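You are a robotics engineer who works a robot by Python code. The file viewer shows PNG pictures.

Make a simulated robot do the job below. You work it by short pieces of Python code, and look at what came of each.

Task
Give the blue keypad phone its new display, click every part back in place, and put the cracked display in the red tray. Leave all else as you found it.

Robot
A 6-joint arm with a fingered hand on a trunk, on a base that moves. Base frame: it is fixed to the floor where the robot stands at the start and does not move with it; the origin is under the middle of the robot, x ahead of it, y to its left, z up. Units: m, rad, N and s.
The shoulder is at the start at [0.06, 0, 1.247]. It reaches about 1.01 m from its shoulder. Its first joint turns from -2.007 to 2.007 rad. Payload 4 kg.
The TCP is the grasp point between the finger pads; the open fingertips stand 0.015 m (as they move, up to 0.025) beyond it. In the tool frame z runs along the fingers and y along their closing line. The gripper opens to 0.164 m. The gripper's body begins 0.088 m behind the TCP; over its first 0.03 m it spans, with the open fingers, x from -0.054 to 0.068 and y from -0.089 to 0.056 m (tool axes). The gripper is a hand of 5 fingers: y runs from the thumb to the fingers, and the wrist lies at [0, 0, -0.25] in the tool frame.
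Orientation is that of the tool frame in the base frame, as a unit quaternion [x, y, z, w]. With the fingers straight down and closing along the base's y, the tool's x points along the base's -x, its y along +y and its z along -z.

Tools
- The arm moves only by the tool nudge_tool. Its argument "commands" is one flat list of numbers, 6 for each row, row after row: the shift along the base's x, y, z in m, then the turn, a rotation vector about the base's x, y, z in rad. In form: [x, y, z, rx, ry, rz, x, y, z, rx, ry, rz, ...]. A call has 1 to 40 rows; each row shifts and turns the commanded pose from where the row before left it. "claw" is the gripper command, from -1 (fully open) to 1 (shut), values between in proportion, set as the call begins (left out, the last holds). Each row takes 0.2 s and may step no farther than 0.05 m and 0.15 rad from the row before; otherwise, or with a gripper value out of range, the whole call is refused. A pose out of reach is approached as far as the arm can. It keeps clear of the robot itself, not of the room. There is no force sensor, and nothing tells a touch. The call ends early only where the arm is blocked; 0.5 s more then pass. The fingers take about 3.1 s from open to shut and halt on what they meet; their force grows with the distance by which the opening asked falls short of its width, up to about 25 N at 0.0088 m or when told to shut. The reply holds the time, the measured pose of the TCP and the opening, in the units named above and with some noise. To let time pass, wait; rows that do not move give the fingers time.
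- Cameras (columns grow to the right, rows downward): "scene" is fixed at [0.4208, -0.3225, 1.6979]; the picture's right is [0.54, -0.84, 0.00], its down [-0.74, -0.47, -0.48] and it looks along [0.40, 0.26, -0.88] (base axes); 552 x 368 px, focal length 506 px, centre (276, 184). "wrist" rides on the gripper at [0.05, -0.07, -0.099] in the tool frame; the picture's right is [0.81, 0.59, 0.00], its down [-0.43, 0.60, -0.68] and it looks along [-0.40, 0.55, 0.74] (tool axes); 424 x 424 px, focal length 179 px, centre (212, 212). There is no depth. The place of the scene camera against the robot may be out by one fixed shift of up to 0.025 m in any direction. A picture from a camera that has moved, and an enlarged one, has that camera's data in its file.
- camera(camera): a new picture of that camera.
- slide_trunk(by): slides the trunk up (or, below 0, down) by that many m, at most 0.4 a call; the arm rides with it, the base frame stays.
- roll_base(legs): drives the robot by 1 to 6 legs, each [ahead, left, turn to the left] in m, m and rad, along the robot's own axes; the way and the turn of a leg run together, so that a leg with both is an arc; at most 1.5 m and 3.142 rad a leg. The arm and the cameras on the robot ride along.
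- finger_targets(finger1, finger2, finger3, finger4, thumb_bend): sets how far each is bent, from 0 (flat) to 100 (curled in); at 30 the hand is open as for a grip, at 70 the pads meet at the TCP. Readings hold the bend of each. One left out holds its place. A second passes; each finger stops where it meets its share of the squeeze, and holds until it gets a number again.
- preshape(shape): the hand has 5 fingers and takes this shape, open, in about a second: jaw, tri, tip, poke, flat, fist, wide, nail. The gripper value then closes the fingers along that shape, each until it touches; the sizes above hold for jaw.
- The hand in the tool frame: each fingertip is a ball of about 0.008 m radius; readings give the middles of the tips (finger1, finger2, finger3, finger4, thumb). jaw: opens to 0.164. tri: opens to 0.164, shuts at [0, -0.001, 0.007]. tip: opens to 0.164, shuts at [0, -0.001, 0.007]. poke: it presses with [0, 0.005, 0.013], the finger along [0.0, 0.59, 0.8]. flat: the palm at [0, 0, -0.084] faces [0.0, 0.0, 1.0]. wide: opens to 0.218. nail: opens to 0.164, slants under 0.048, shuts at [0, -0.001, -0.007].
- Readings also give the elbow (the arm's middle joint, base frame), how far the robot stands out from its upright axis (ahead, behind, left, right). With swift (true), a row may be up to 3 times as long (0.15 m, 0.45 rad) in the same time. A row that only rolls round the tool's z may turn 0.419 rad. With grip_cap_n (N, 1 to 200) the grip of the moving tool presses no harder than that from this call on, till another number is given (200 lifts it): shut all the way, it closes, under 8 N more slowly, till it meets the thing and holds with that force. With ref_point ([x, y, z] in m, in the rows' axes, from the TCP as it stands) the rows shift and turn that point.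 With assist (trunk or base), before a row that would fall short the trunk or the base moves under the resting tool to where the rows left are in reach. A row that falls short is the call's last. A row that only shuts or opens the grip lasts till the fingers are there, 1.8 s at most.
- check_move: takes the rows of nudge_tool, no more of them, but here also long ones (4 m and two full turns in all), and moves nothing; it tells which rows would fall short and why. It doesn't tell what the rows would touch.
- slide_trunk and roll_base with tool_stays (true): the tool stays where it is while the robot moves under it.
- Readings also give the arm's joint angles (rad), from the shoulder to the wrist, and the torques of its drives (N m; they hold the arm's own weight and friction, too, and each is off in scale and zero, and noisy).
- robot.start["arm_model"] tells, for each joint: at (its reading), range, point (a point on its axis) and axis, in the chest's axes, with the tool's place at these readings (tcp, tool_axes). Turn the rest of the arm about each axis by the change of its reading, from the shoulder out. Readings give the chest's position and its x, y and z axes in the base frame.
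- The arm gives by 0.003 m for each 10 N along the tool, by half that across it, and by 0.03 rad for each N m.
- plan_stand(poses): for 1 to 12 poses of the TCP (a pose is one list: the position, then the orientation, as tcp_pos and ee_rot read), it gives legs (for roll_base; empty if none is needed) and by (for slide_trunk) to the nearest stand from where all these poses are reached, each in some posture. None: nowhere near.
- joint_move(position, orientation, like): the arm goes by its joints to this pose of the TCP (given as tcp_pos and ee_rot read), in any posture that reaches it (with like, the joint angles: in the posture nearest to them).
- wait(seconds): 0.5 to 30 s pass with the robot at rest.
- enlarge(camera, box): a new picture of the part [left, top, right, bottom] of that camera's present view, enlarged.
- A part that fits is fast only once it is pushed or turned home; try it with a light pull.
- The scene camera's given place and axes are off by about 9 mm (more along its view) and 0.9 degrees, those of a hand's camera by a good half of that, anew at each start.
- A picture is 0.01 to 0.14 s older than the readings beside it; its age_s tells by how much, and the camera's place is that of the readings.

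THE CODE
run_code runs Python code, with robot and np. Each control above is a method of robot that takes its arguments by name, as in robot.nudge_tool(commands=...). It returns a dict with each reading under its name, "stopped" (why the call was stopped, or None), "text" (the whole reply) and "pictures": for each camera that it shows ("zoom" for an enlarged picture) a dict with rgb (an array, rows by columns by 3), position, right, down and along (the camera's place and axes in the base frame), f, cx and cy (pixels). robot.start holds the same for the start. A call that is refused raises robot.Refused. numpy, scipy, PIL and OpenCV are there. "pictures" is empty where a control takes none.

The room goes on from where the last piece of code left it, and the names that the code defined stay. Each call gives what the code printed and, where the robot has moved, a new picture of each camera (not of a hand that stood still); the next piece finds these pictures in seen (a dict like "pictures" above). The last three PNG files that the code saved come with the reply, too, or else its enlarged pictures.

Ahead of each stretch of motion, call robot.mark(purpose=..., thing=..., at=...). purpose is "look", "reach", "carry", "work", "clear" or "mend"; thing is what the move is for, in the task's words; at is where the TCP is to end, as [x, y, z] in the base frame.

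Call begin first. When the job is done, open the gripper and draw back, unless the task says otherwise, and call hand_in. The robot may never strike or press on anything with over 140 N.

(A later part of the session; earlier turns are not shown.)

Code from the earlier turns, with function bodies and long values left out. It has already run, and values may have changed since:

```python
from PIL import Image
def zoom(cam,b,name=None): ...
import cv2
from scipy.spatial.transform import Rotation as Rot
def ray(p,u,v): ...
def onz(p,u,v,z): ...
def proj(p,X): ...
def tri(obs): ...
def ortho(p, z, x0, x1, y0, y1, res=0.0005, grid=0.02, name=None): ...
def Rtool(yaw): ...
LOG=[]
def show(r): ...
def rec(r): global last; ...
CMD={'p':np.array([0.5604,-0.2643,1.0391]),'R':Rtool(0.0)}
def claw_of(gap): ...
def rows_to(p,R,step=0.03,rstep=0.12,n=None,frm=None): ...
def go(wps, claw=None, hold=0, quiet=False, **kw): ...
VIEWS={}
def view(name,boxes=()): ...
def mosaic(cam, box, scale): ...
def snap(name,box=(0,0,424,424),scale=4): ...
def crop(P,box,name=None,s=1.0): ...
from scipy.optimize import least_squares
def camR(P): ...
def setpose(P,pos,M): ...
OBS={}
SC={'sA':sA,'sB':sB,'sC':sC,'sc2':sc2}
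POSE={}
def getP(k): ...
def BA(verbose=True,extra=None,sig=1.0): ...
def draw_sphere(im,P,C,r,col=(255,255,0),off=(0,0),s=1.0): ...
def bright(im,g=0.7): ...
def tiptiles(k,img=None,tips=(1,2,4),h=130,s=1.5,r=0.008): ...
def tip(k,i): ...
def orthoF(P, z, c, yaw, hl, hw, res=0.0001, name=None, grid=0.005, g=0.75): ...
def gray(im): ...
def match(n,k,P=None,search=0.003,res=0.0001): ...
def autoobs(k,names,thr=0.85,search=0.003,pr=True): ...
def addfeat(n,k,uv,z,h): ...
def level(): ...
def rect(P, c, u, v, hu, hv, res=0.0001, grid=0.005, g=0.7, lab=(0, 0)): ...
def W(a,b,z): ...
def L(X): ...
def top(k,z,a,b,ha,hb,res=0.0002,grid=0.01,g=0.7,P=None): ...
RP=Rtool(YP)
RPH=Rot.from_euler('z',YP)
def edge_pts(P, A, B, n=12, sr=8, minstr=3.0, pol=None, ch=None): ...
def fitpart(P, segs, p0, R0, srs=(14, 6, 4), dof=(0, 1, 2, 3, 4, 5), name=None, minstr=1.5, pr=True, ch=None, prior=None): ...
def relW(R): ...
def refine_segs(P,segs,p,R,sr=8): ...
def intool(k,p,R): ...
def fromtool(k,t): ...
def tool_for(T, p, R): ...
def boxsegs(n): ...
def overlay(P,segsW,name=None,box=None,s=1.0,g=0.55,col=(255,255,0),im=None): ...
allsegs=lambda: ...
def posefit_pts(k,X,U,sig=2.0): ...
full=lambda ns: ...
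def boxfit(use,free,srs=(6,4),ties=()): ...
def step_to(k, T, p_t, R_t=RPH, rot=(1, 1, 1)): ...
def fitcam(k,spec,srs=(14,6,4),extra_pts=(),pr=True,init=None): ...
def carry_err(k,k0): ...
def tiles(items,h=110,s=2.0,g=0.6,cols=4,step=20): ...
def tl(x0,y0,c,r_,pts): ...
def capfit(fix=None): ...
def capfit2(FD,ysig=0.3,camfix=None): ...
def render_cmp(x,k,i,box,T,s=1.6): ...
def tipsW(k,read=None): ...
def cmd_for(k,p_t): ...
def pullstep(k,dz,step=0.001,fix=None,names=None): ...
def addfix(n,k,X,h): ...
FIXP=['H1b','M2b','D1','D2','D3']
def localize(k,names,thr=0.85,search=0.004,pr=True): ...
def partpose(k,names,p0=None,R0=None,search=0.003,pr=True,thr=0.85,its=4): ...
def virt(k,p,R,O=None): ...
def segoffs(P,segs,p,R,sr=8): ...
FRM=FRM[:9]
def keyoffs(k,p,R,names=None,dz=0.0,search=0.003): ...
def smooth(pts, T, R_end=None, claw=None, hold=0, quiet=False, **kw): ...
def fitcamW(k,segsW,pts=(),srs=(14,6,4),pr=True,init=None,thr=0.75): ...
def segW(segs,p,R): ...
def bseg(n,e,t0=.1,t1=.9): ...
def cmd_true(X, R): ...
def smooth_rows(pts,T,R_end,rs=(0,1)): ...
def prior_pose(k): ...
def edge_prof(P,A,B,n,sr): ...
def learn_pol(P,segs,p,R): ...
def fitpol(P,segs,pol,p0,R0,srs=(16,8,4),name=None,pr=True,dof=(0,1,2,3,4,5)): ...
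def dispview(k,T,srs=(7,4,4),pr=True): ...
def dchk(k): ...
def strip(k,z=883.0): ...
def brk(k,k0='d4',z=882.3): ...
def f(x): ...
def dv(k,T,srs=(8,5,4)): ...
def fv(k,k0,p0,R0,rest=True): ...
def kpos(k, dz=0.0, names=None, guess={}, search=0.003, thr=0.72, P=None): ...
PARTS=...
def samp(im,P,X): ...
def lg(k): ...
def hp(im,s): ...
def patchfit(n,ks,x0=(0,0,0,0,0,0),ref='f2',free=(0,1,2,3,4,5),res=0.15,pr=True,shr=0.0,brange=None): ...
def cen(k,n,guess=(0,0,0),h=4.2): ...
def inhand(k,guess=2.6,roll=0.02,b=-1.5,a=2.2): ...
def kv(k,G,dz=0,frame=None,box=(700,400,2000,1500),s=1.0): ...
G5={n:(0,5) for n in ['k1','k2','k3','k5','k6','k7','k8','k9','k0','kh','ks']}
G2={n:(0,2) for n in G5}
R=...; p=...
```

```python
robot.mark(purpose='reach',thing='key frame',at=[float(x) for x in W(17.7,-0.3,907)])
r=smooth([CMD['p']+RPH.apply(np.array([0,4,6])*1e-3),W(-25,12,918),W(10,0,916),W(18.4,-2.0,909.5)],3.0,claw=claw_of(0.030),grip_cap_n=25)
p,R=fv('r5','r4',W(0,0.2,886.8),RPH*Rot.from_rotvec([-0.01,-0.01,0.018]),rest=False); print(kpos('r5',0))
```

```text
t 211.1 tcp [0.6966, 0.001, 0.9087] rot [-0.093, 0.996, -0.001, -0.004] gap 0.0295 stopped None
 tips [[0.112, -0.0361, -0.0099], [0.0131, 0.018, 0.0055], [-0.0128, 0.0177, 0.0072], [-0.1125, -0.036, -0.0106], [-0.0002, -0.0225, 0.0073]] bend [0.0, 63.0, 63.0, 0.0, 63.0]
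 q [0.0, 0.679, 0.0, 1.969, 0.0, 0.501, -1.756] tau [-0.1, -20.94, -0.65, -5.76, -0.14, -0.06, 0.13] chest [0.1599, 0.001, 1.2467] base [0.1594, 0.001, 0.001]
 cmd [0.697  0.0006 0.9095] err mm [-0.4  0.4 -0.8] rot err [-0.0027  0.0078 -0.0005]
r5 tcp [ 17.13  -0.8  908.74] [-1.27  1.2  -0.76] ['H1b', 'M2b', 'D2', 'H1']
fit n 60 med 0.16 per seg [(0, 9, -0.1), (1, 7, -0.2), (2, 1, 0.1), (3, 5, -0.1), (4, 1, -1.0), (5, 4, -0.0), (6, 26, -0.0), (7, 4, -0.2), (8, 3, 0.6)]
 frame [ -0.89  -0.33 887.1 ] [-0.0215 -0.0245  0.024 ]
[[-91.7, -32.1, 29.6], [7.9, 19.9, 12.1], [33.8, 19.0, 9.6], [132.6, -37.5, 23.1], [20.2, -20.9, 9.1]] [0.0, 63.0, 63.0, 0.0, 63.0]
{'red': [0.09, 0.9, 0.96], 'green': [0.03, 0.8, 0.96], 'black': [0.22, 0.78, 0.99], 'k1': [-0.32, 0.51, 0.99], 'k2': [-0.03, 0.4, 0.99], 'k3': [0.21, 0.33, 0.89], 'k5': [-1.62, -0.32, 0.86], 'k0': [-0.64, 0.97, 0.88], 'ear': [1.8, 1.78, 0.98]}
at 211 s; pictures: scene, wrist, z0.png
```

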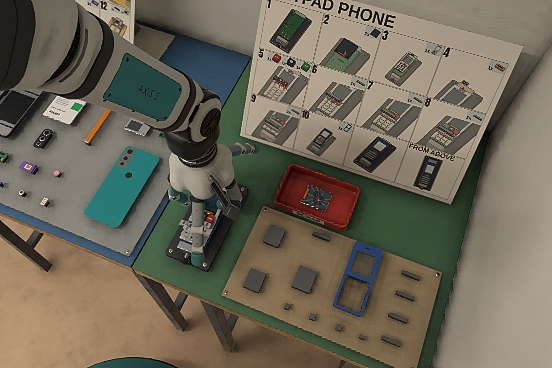

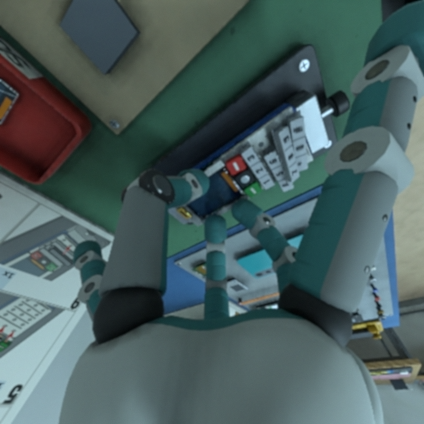

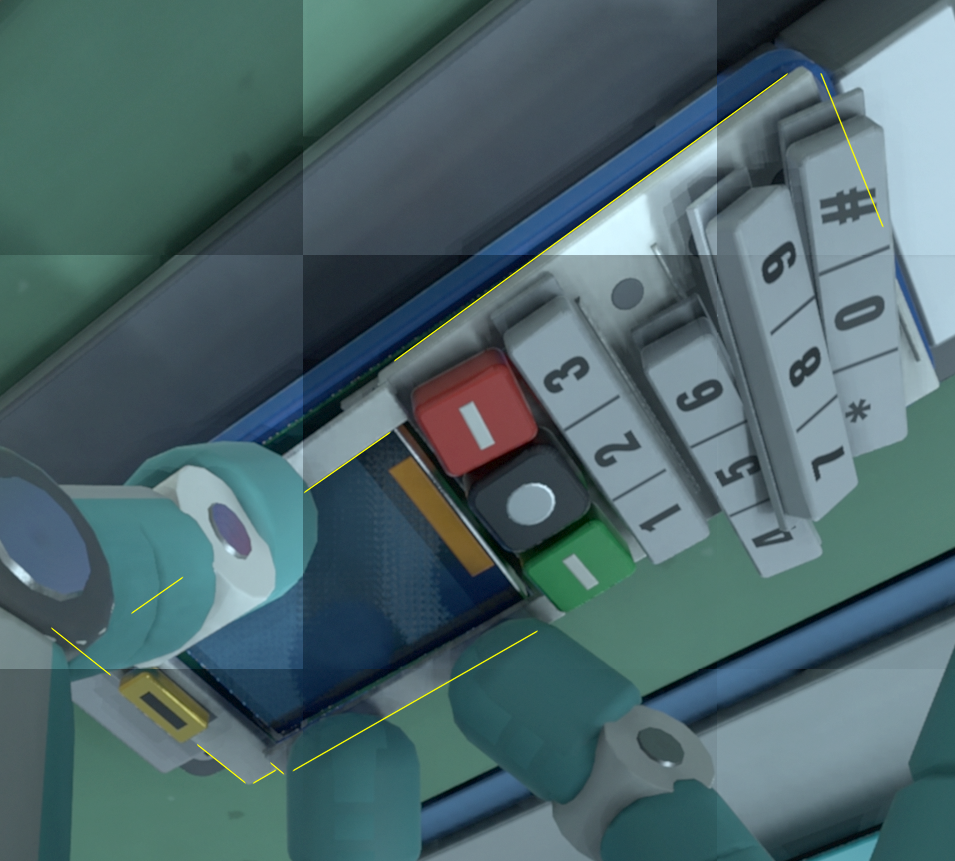

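```python
for r_ in LOG[-5:]: print(r_['clock'],r_['tcp_pos'],r_['bend'])
crop(VIEWS['r5'],(1350,600,1950,1300),'z0.png',1.9)
P=mosaic('scene',(165,200,225,275),6); SC['m5']=P
Image.fromarray(cv2.resize(bright(P['rgb'],0.7),None,fx=2.6,fy=2.6,interpolation=cv2.INTER_CUBIC)).save('z1.png')
```

```text
194.9 [0.6345, 0.0208, 0.9116] [0.0, 66.0, 66.0, 0.0, 32.0]
195.8 [0.6329, 0.0208, 0.9009] [0.0, 66.0, 66.0, 0.0, 32.0]
197.7 [0.6351, 0.0073, 0.902] [0.0, 66.0, 66.0, 0.0, 32.0]
199.2 [0.6372, 0.0039, 0.8991] [0.0, 66.0, 66.0, 0.0, 32.0]
211.1 [0.6966, 0.001, 0.9087] [0.0, 63.0, 63.0, 0.0, 63.0]
at 211 s; pictures: z0.png, z1.png
```

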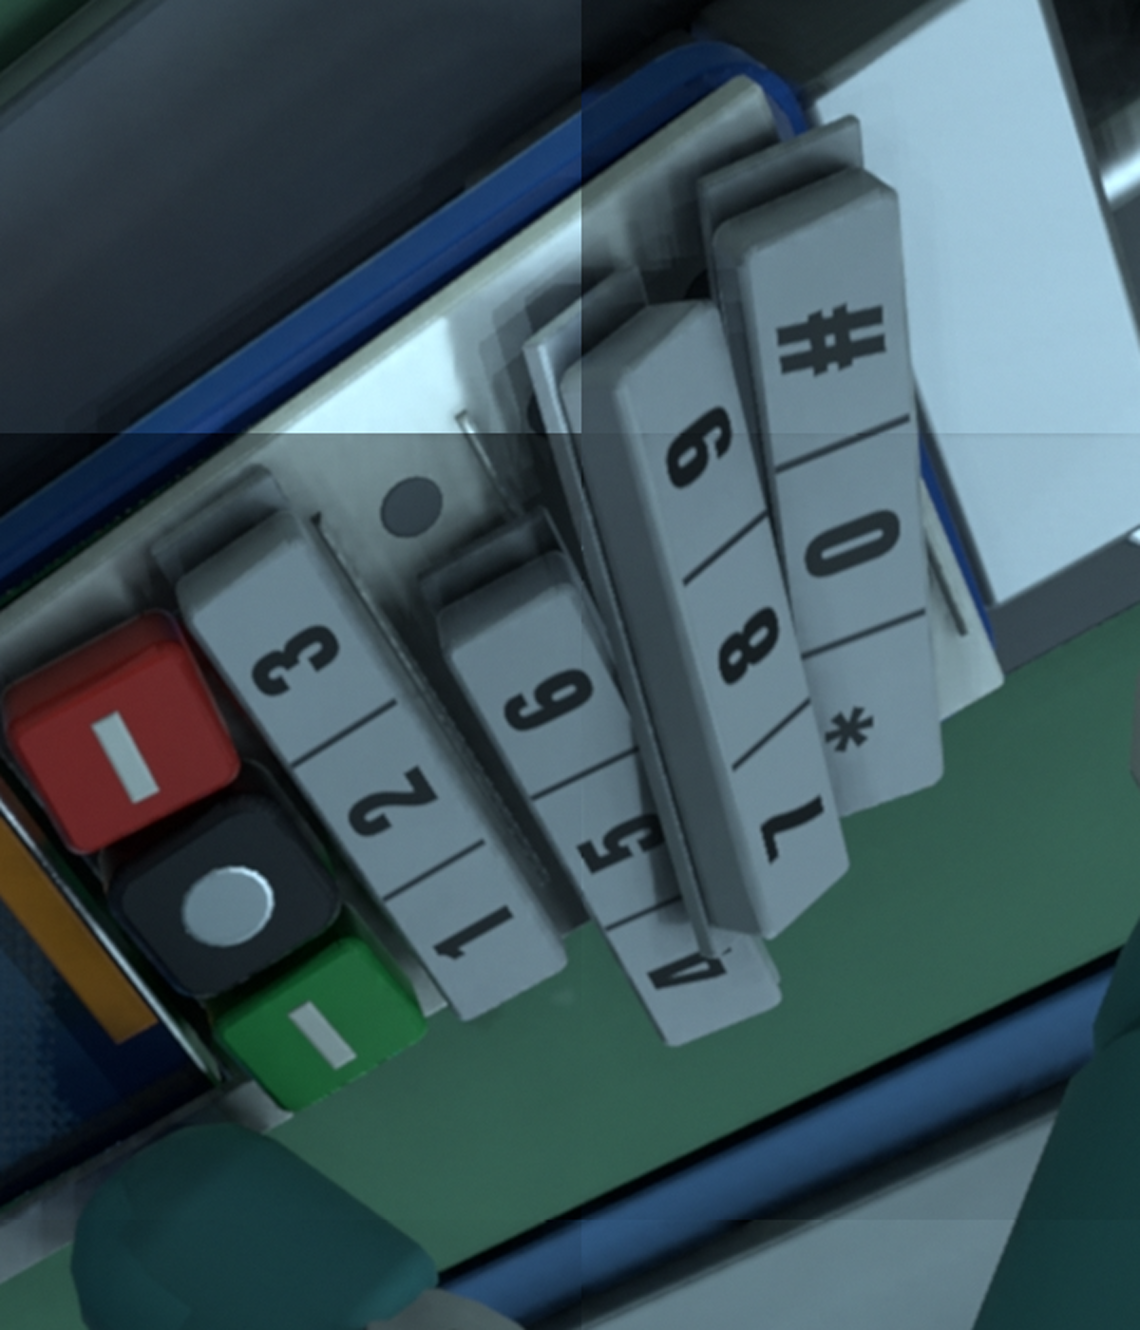

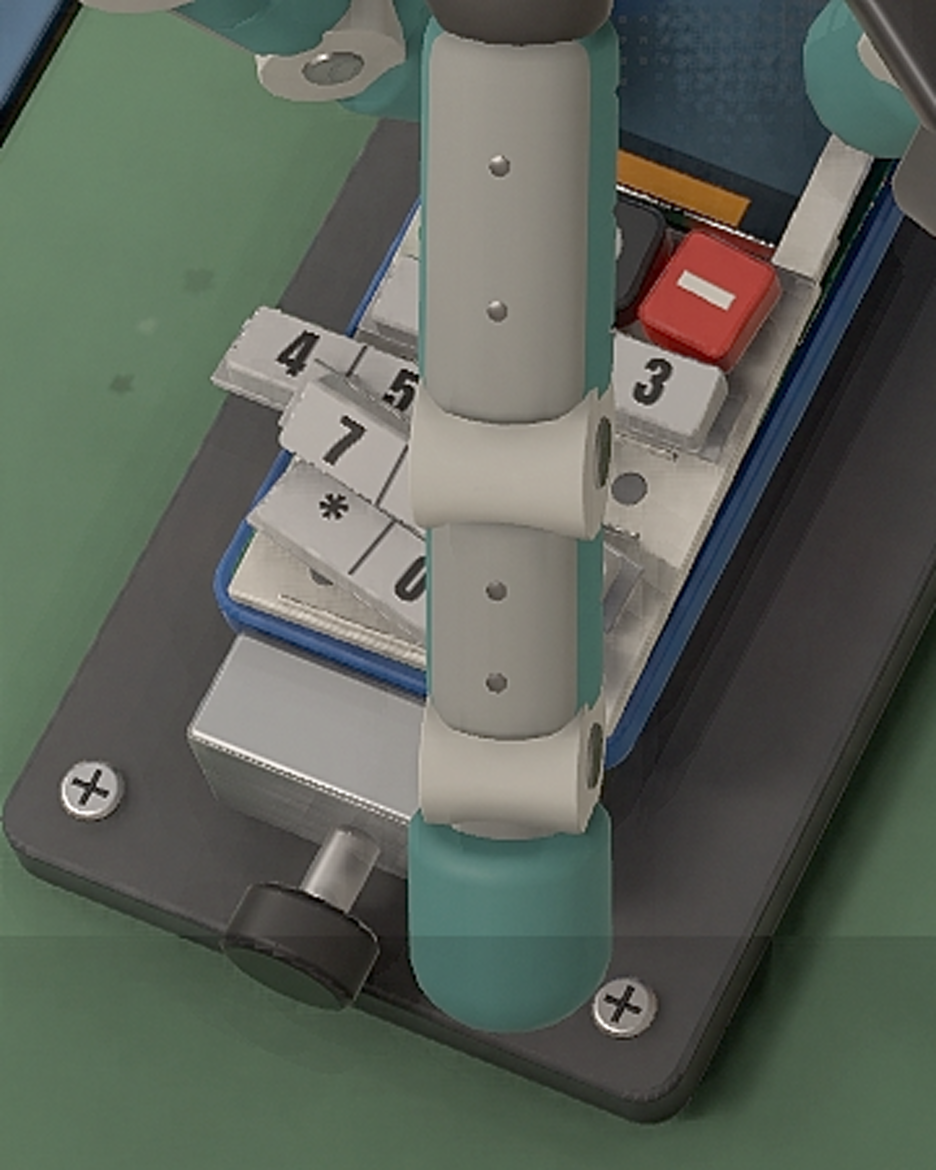

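```python
P=getP('r5')
segsF=[((14,22.77,0),(28,22.77,0)),((42,22.77,0),(49,22.77,0)),((0,-17.85,0),(12,-17.85,0)),((59,10,-2.7),(59,22,-2.7)),((53,23,-2.7),(58,23,-2.7)),((-57,-23.1,-5.2),(-5,-23.1,-5.2)),((-59.38,-22,-2.7),(-59.38,-18,-2.7)),((-59.38,12,-2.7),(-59.38,22,-2.7)),((50.7,19,0),(50.7,22.3,0))]
for a0 in (-0.5,0.2):
    p,R=fitpart(P,segsF,W(a0,0.2,886.6),RPH*Rot.from_rotvec([-0.01,-0.015,0.02]),srs=(8,5,4)); print(L(p),relW(R))
im=overlay(P,segW(segsF,p,R),'z0.png',(1000,620,1920,1420),1.5)
```

```text
fit n 58 med 0.13 per seg [(0, 6, 0.1), (2, 6, 0.2), (3, 5, -0.0), (4, 4, -0.1), (5, 26, -0.1), (6, 3, 0.1), (7, 4, -0.1), (8, 4, 0.8)]
[ -0.34   0.11 886.27] [-0.0129 -0.0242  0.0253]
fit n 58 med 0.13 per seg [(0, 6, 0.1), (2, 6, 0.2), (3, 5, -0.0), (4, 4, -0.1), (5, 26, -0.1), (6, 3, 0.1), (7, 4, -0.1), (8, 4, 0.8)]
[ -0.34   0.11 886.27] [-0.0128 -0.0242  0.0252]
at 211 s; pictures: z0.png
```

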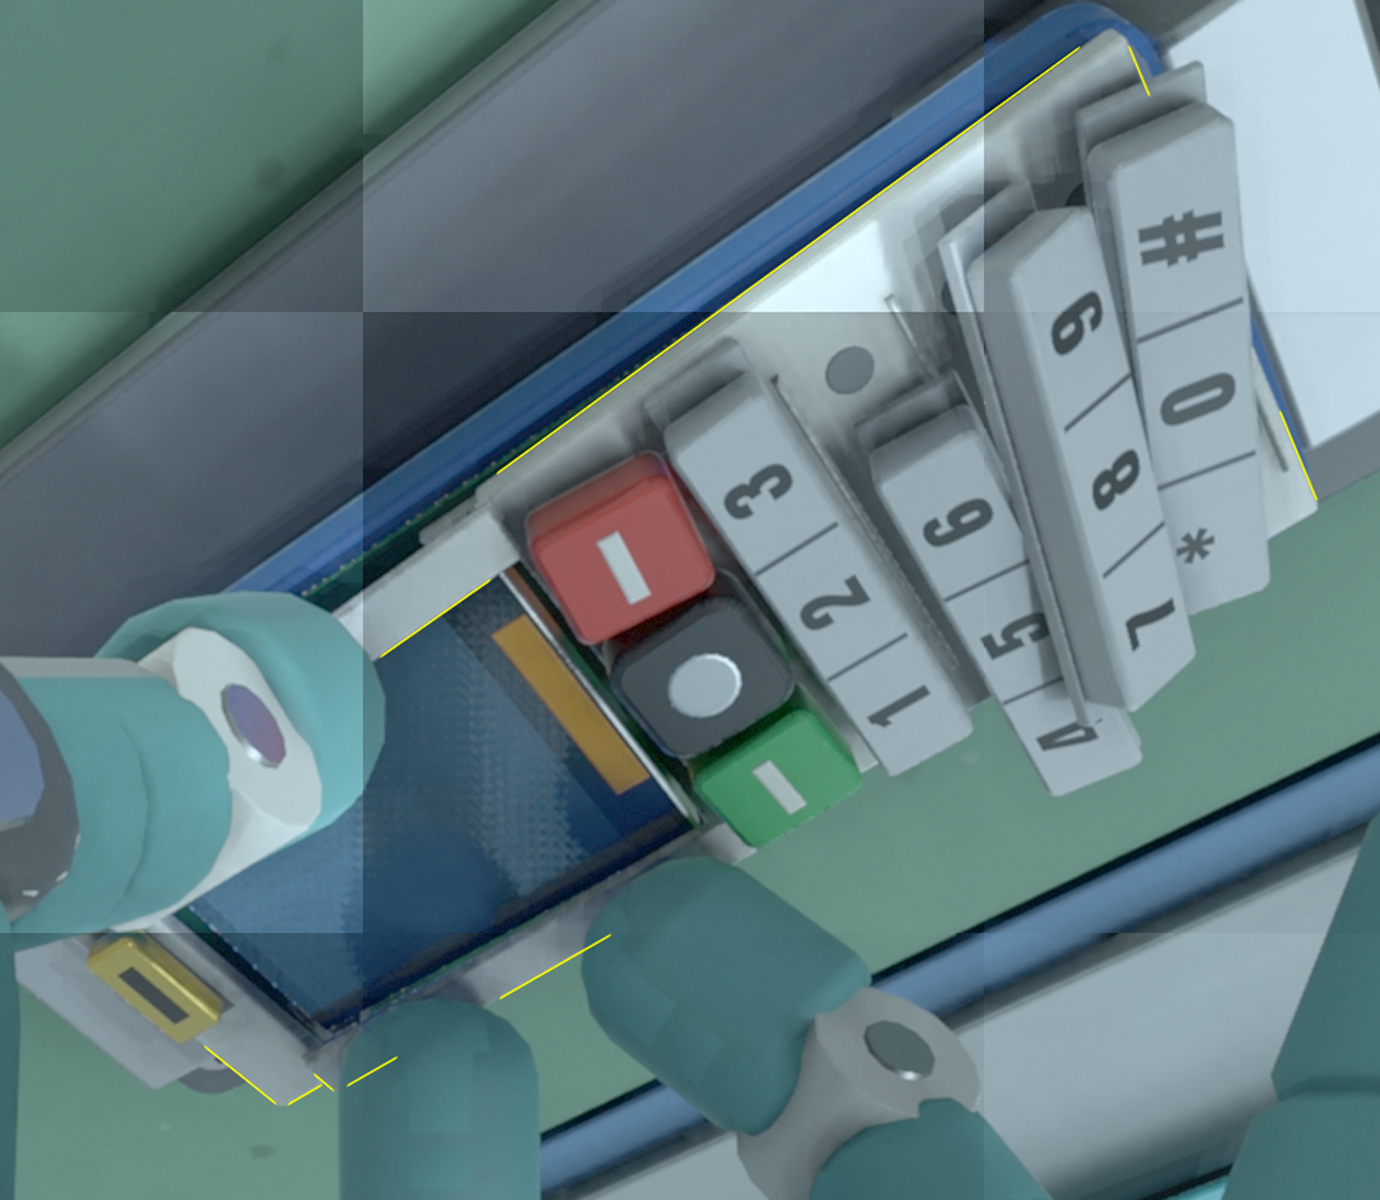

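```python
robot.mark(purpose='work',thing='key frame',at=[float(x) for x in W(17.5,-1.2,904)])
def fv2(k,p0,R0,segs=None,G={}):
    snap(k,(0,0,400,300),6)
    localize(k,FIXP+['H1','H2','M2'],thr=0.82,pr=False); print(k,'t',LOG[-1]['clock'],'tcp',L(POSE[k][0]),np.round(RPH.inv().apply(POSE[k][0]-CMD['p'])*1e3,2),np.round(RPH.inv().apply((POSE[k][1]*RP.inv()).as_rotvec()),4),list(OBS[k]),LOG[-1]['joint torques'])
    p,R=fitpart(getP(k),segs or segsF,p0,R0,srs=(10,6,4),name='z0.png'); print(' frame',L(p),relW(R))
    print(' tips',np.round(R.inv().apply([W(*t)-p for t in tipsW(k)])*1e3,1)[[1,2,4]].tolist(),LOG[-1]['bend'])
    print(' ',kpos(k,0,guess=G))
    return p,R
def turn_about(X,ang,shift=(0,0,0)):
    dR=Rot.from_rotvec([0,0,ang]); return X+dR.apply(CMD['p']-X)+RPH.apply(np.array(shift)*1e-3),dR*CMD['R']
r=go([(CMD['p']+RPH.apply(np.array([0,0.3,-2.4])*1e-3),None,0.0012)],quiet=True)
cp,cR=turn_about(W(0,0,885),-0.026,(0.3,0,0))
r=go([((CMD['p']+cp)/2,Rot.from_rotvec([0,0,-0.013])*CMD['R'],0.002),(cp,cR,0.002)],quiet=True)
p,R=fv2('r6',W(0,0.1,886),RPH*Rot.from_rotvec([0,-0.01,0.008]))
```

```text
r6 t 212.5 tcp [ 17.66  -0.87 906.86] [-0.99  1.31 -0.24] [ 0.002   0.0018 -0.023 ] ['H1b', 'M2b', 'D2', 'H1'] [0.62, -20.72, -0.52, -5.87, -0.24, 0.0, 0.17]
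fit n 58 med 0.12 per seg [(0, 6, 0.8), (2, 6, 0.1), (3, 5, -0.2), (4, 4, -0.4), (5, 26, -0.0), (6, 3, -0.0), (7, 4, -0.1), (8, 4, 0.4)]
 frame [ -0.77   0.2  885.63] [-0.0029 -0.0229  0.0044]
 tips [[8.5, 19.9, 11.4], [34.3, 18.9, 9.0], [20.6, -20.9, 9.1]] [0.0, 63.0, 63.0, 0.0, 63.0]
  {'red': [0.2, 0.8, 0.96], 'green': [0.08, 0.91, 0.97], 'black': [0.23, 0.75, 0.99], 'k1': [-0.39, 0.66, 0.99], 'k2': [-0.1, 0.53, 0.99], 'k3': [0.15, 0.41, 0.88], 'k5': [-0.77, 0.24, 0.87], 'k0': [-0.8, 1.71, 0.87], 'ear': [1.26, 0.73, 0.98]}
at 213 s; pictures: scene, wrist, z0.png
```

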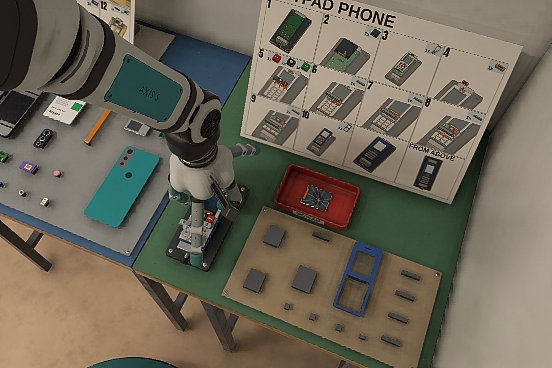

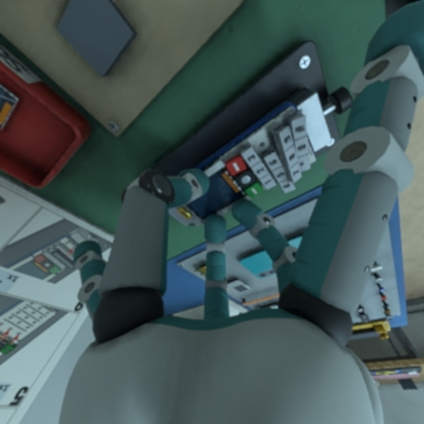

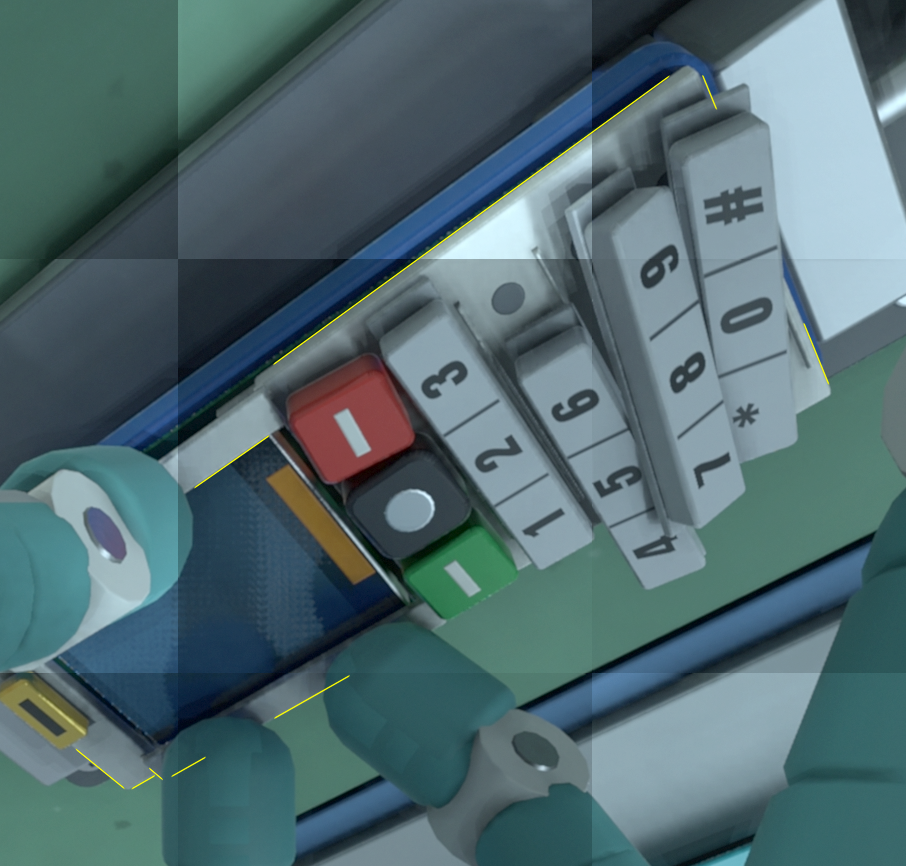

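```python
def dot(k,a,b,z):
    res=0.05; im=top(k,z,a,b,3.4,3.4,res=res*1e-3,grid=0,g=1).astype(float).mean(2)
    lo=np.median(im[50:86,50:86]); hi=np.percentile(im,75); w=(im<(lo+hi)/2).astype(np.uint8)
    n,lab=cv2.connectedComponents(w); w=(lab==lab[68,68])
    I,J=np.indices(w.shape); return np.array([a+3.4-(I[w].mean()+0.5)*res,b+3.4-(J[w].mean()+0.5)*res,np.sqrt(w.sum()/np.pi)*res])
for k,pp,rv,a,b in [('f18',(-0.42,0.18,887.61),(0.0032,-0.0005,0.0017),-43,-13.5),('f19',(0.46,0.02,885.92),(0.0013,0.0021,-0.0002),-43,-13.5),('f20',(0.11,0.3,886.47),(-0.0204,-0.0201,0.0153),-43,-13.5)]:
    R=RPH*Rot.from_rotvec(rv); X=L(W(*pp)+R.apply(np.array([a,b,-2.7])*1e-3)); print(k,np.round(dot(k,*X)-np.array([X[0],X[1],0]),2))
for k in ['r5','r6']:
    print(k,np.round(dot(k,-33.5,-13.5,882.9)-np.array([-33,-13.5,0]),2), np.round(strip(k),3))
    d=RPH.inv().apply(W(-33,-13.5,883)-getP(k)['position']); print(np.round(-d[:2]/d[2],2))
P=mosaic('scene',(165,175,245,275),6); SC['m6']=P
print('m5',np.round(dot('m5',-33.5,-13.5,882.9)-np.array([-33,-13.5,0]),2),'m6',np.round(dot('m6',-33.5,-13.5,882.9)-np.array([-33,-13.5,0]),2))
ims=[top('r6',883.5,50,0,14,30,res=0.00006,grid=0.005,g=0.55),top('r6',883,-2,0,8,30,res=0.00006,grid=0.005,g=0.55)]
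Image.fromarray(np.vstack(ims)).save('z0.png')
```

```text
f18 [-0.02  1.22  2.73]
f19 [0.02 0.11 2.  ]
f20 [-0.04  0.08  1.98]
r5 [ 0.24 -0.62  1.98] [-0.378 22.109  4.151 -0.004]
[0.01 0.5 ]
r6 [-0.07  1.05  2.59] [-0.278 22.199  4.128 -0.005]
[0.02 0.5 ]
m5 [ 0.38 -0.8   2.  ] m6 [ 0.35 -0.3   2.01]
at 213 s; pictures: z0.png
```

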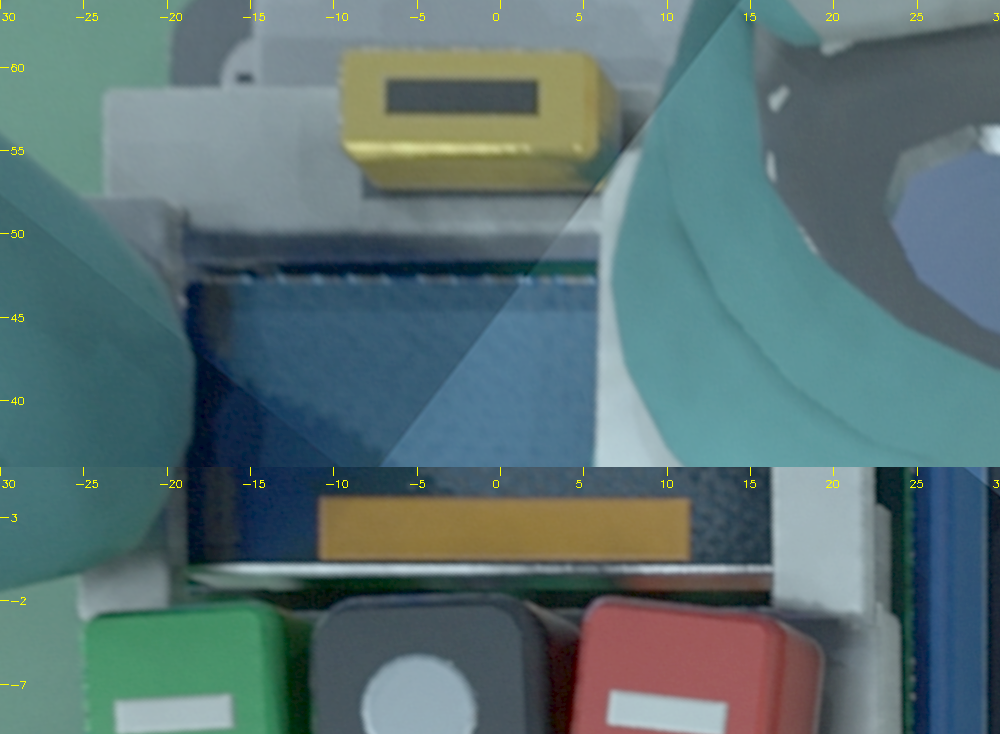

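```python
cp,cR=turn_about(W(0,0,885),-0.005,(0,0,-1.5))
r=go([(cp,cR,0.001),(cp+np.array([0,0,-0.006]),cR,0.0015)],hold=1,quiet=True)
segsF2=[segsF[i] for i in (0,2,3,4,5,8)]
p,R=fv2('r7',W(0,0,885.1),RPH*Rot.from_rotvec([0,0,0.002]))
print(np.round(dot('r7',-33,-13.5,882.3)-np.array([-33,-13.4,0]),2))
```

```text
r7 t 214.5 tcp [ 18.4   -0.9  904.84] [-0.23  1.37  5.24] [ 0.0003  0.0036 -0.0332] ['H1b', 'M2b', 'D2', 'H1'] [1.08, -14.05, -0.63, -2.88, -0.12, -0.38, 0.11]
fit n 57 med 0.14 per seg [(0, 5, 0.1), (1, 1, 2.1), (2, 6, 0.1), (3, 5, -0.3), (4, 4, -0.1), (5, 26, -0.0), (6, 2, -0.9), (7, 4, 0.1), (8, 4, 0.9)]
 frame [  0.03   0.06 884.86] [ 0.0001 -0.0005  0.006 ]
 tips [[8.4, 20.1, 10.2], [34.1, 18.7, 9.2], [20.9, -21.1, 10.0]] [0.0, 63.0, 63.0, 0.0, 62.0]
  {'red': [0.39, 0.77, 0.96], 'green': [0.3, 0.91, 0.98], 'black': [0.42, 0.76, 0.99], 'k1': [-0.13, 0.84, 0.99], 'k2': [0.11, 0.7, 1.0], 'k3': [0.32, 0.57, 0.88], 'k5': [-0.09, -0.23, 0.87], 'k0': [-0.52, 1.12, 0.88], 'ear': [1.28, 0.61, 0.98]}
[0.33 0.94 2.58]
at 214 s; pictures: scene, wrist, z0.png
```

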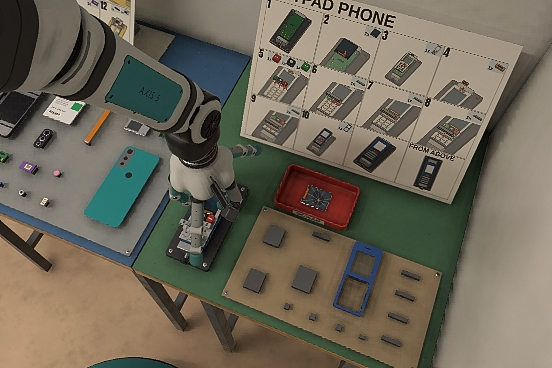

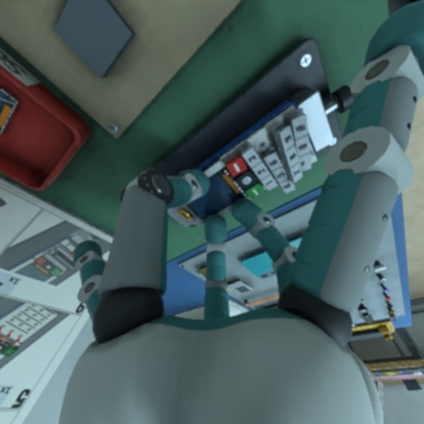

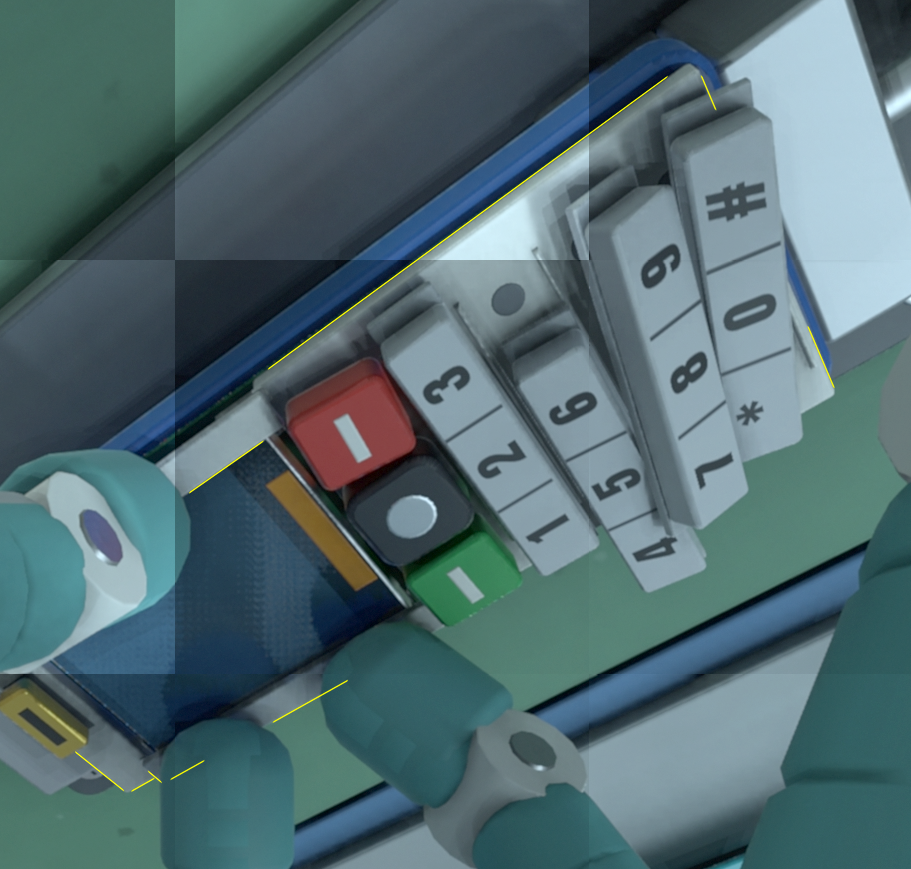

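```python
r=go([(CMD['p']+np.array([0,0,0.0042]),None,0.0021)],quiet=True)
cp,cR=turn_about(W(0,0,885),-0.007)
r=go([(cp,cR,0.002),(cp+np.array([0,0,0.004]),cR,0.002)],quiet=True)
robot.mark(purpose='clear',thing='key frame',at=[float(x) for x in W(0,0,925)])
r=smooth([CMD['p']+np.array([0,0,0.008]),W(0,-1,925)],1.2,R_end=RP,quiet=True)
p,R=fv2('r8',W(0,0,885.0),RPH*Rot.from_rotvec([0,0,0.002]),segs=[FRM[i] for i in (0,1,3,5,6,8)]+segsF[6:8])
P=mosaic('scene',(160,190,240,280),6); SC['m7']=P
Image.fromarray(cv2.resize(bright(P['rgb'],0.7),None,fx=2.2,fy=2.2,interpolation=cv2.INTER_CUBIC)).save('z1.png')
```

```text
r8 t 218.2 tcp [ -0.88  -0.34 925.71] [-0.88  0.66  0.71] [-0.0032  0.001   0.0054] ['H1b', 'M2b', 'D2', 'H1', 'H2'] [-0.04, -19.25, -0.66, -5.97, -0.15, -0.01, 0.21]
fit n 69 med 0.09 per seg [(0, 23, 0.1), (1, 3, 1.4), (2, 5, 0.1), (3, 4, -0.1), (4, 26, -0.0), (5, 2, 0.0), (6, 2, -1.2), (7, 4, -0.0)]
 frame [ -0.06   0.06 884.99] [ 0.0092 -0.0005  0.0059]
 tips [[-10.8, 20.1, 29.6], [15.9, 21.9, 30.1], [1.6, -20.1, 31.1]] [0.0, 63.0, 63.0, 0.0, 62.0]
  {'red': [0.44, 0.82, 0.96], 'green': [0.36, 0.84, 0.91], 'black': [0.46, 0.78, 0.99], 'k1': [-0.08, 0.82, 0.99], 'k2': [0.17, 0.71, 0.99], 'k3': [0.4, 0.61, 0.88], 'k5': [-0.14, -0.2, 0.86], 'k0': [-0.37, 1.04, 0.87], 'ear': [1.28, 2.37, 0.85]}
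at 218 s; pictures: scene, wrist, z0.png, z1.png
```

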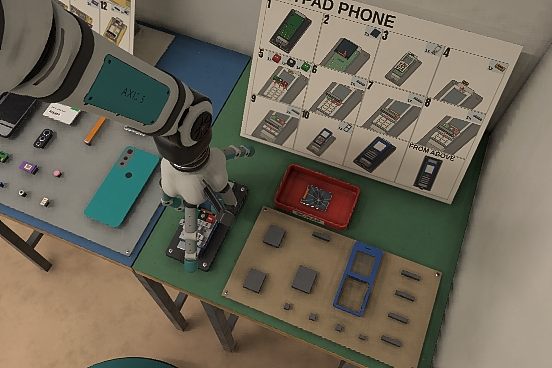

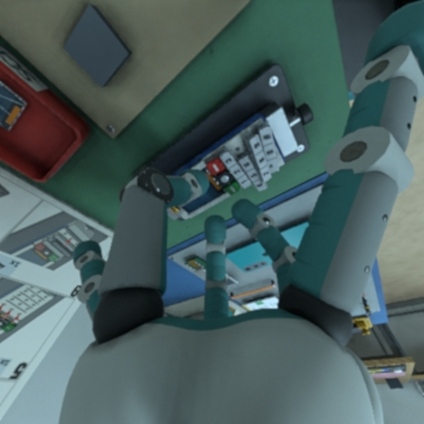

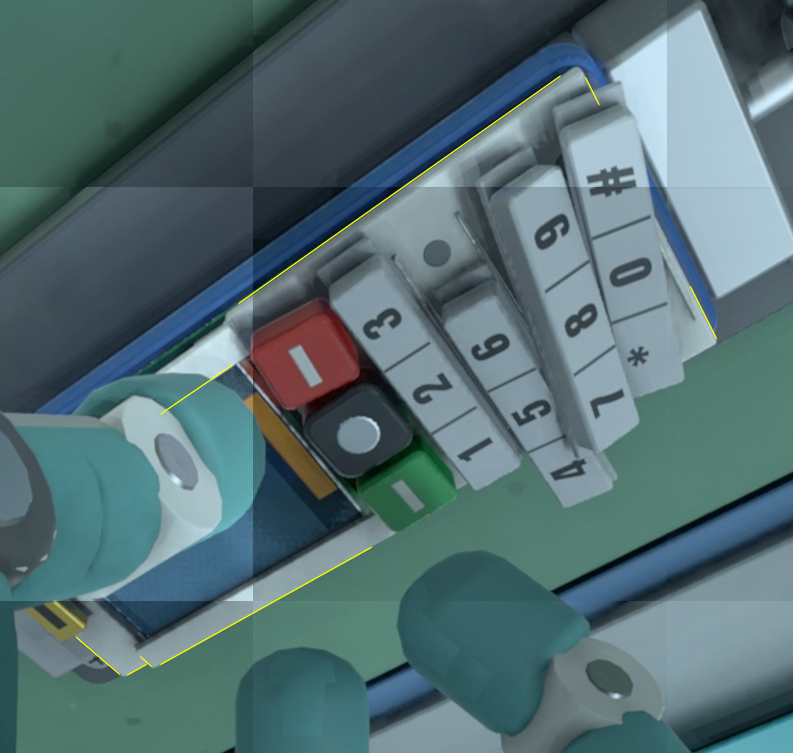

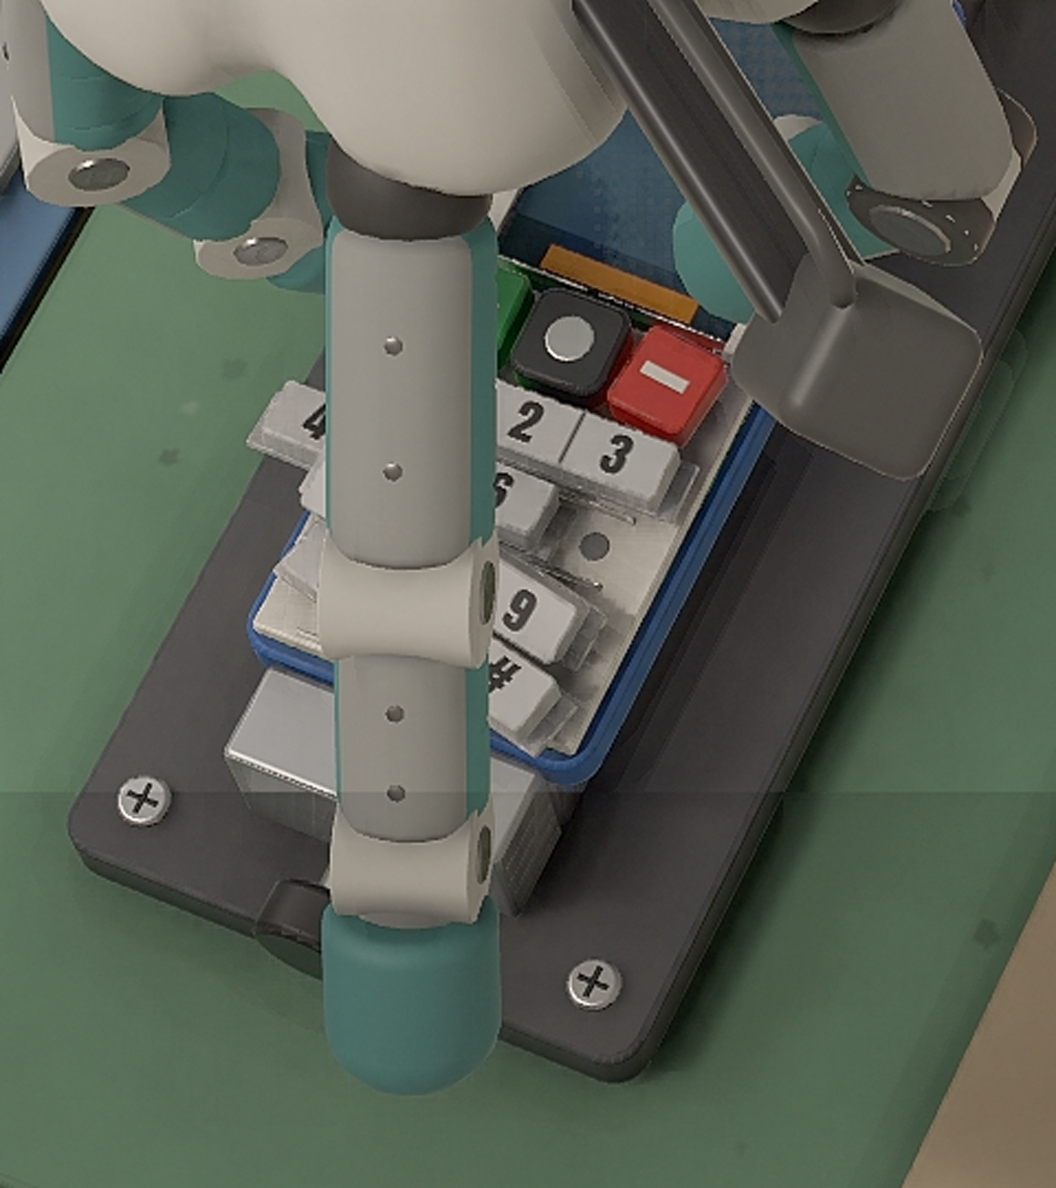

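```python
def pnp_row(n,k,obs,x0):
    a,b,z,_,_=PARTS[n]; P=getP(k)
    def f(x):
        R=RPH*Rot.from_rotvec(x[3:]*0.01); return np.concatenate([proj(P,W(a+x[0],b+x[1],z+x[2])+R.apply(np.array([m[0],m[1],0])*1e-3))-u for m,u in obs])
    s=least_squares(f,x0); print(n,np.round(s.x,2),np.round(s.fun,1)); return s.x
c=lambda u,v: np.array([1350+u/1.9,600+v/1.9])
x3=pnp_row('r3','r5',[((0,-13),c(700,447)),((0,0),c(750,645)),((0,13),c(795,825)),((4,-6.6),c(685,582)),((-4,-6.6),c(767,516)),((4,6.6),c(735,768)),((-4,6.6),c(808,702))],[0,0,5,0,-40,-30])
x4=pnp_row('r4','r5',[((0,-13),c(830,340)),((0,0),c(853,543)),((1,13),c(850,728)),((4,-6.6),c(777,470)),((-4,-6.6),c(908,417)),((4,6.6),c(806,656)),((-4,6.6),c(924,612))],[0,0,1,0,0,-30])
def patchfit2(n,ks,x0,**kw):
    # turn given as a rotation vector (0.01 rad)
    return patchfit(n,ks,x0,shr=0.7,**kw)
for ks in (['r5'],['r7'],['r8'],['r7','r8']): x3_=patchfit2('r3',ks,x3)
for ks in (['r5'],['r7'],['r8'],['r7','r8']): x4_=patchfit2('r4',ks,x4,brange=(-19.5,9))
for ks in (['r7'],['r8']): x2_=patchfit2('r2',ks,(0,12,0,0,0,0),brange=(-19.5,-3),free=(0,1,5)); patchfit2('r1',ks,(0,0,1.3,0,0,2))
def rowbox(n,x,h=6.7):
    a,b,z,_,_=PARTS[n]; return W(a+x[0],b+x[1],z+x[2]),RPH*Rot.from_rotvec(np.array(x[3:])*0.01)
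RB=[((sa*4.25,-20,0),(sa*4.25,20,0)) for sa in(1,-1)]+[((-4.25,sb*20,0),(4.25,sb*20,0)) for sb in(1,-1)]+[((4.25,-22,-6.7),(4.25,22,-6.7))]+[((-4.25,sb*22,-6.7),(4.25,sb*22,-6.7)) for sb in(1,-1)]
sg=segW(RB,*rowbox('r3',x3_))+segW(RB,*rowbox('r4',x4_))+segW(RB,*rowbox('r2',x2_))
P=getP('r8'); uv=proj(P,W(-42,5,889)).astype(int); overlay(P,sg,'z0.png',(uv[0]-220,uv[1]-260,uv[0]+220,uv[1]+220),2.4)
P=getP('m7'); uv=proj(P,W(-42,5,889)).astype(int); overlay(P,sg,'z1.png',(uv[0]-140,uv[1]-110,uv[0]+140,uv[1]+110),3.5)
for n,x in (('r3',x3_),('r4',x4_),('r2',x2_)):
    p,R=rowbox(n,x); print(n,'euler zyx',np.round((RPH.inv()*R).as_euler('ZXY'),3),[L(p+R.apply(np.array(m)*1e-3)).round(1).tolist() for m in [(4.25,20,0),(-4.25,20,0),(4.25,-20,0),(-4.25,-20,0),(4.25,22,-6.7),(-4.25,22,-6.7),(4.25,-22,-6.7),(-4.25,-22,-6.7)]])
```

```text
r3 [ -3.3    3.17   0.78   9.44 -69.01 -22.17] [ 0.5  0.7 -0.1 -0.3 -0.5 -1.3  0.1 -0.7 -1.  -0.7 -0.1  1.2  1.1  1.2]
r4 [ -1.81   4.96  -6.39   7.61  -9.88 -25.67] [ 1.   0.6 -0.5 -0.6  2.8 -0.6  0.5 -0.8 -0.5  0.  -2.8  1.3 -0.6  0. ]
r3 ['r5'] [ -2.89   0.96   4.03   5.06 -64.44 -19.01] rms 0.21
r3 ['r7'] [ -2.23   1.4    3.57   5.18 -54.11 -19.65] rms 0.2
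r3 ['r8'] [ -2.63   5.9   -4.44  18.21 -88.3  -28.54] rms 0.81
r3 ['r7', 'r8'] [ -2.25   1.51   3.4    5.44 -53.97 -19.61] rms 0.2
r4 ['r5'] [ -0.61   0.71   0.31   1.01  -1.88 -22.21] rms 0.2
r4 ['r7'] [ -0.39   0.62   0.67   1.12   0.03 -22.65] rms 0.13
r4 ['r8'] [ -0.42   1.31  -0.58   2.67  -0.48 -22.78] rms 0.16
r4 ['r7', 'r8'] [ -0.41   0.69   0.55   1.17   0.18 -22.6 ] rms 0.15
r2 ['r7'] [ 0.52 12.67  0.    0.    0.   -3.74] rms 0.35
r1 ['r7'] [-0.07 -0.31  1.57 -0.45 -0.02  1.7 ] rms 0.15
r2 ['r8'] [ 0.44 12.7   0.    0.    0.   -3.39] rms 0.39
r1 ['r8'] [-0.1   0.03  1.25 -0.13  0.03  1.84] rms 0.14
r3 euler zyx [-0.173  0.103 -0.533] [[-38.2, 20.3, 896.6], [-45.3, 22.0, 892.3], [-45.0, -18.9, 892.5], [-52.1, -17.2, 888.2], [-34.4, 22.2, 891.1], [-41.5, 23.9, 886.8], [-41.9, -20.9, 886.5], [-49.0, -19.2, 882.2]]
r4 euler zyx [-0.226  0.011  0.003] [[-44.7, 19.2, 889.8], [-53.0, 21.1, 889.8], [-53.6, -19.8, 889.3], [-61.9, -17.8, 889.3], [-44.2, 21.2, 883.1], [-52.5, 23.2, 883.1], [-54.1, -21.6, 882.6], [-62.4, -19.7, 882.6]]
r2 euler zyx [-0.034  0.     0.   ] [[-27.5, 32.5, 889.0], [-36.0, 32.8, 889.0], [-28.9, -7.4, 889.0], [-37.4, -7.1, 889.0], [-27.5, 34.5, 882.3], [-36.0, 34.8, 882.3], [-29.0, -9.4, 882.3], [-37.5, -9.1, 882.3]]
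at 218 s; pictures: z0.png, z1.png
```

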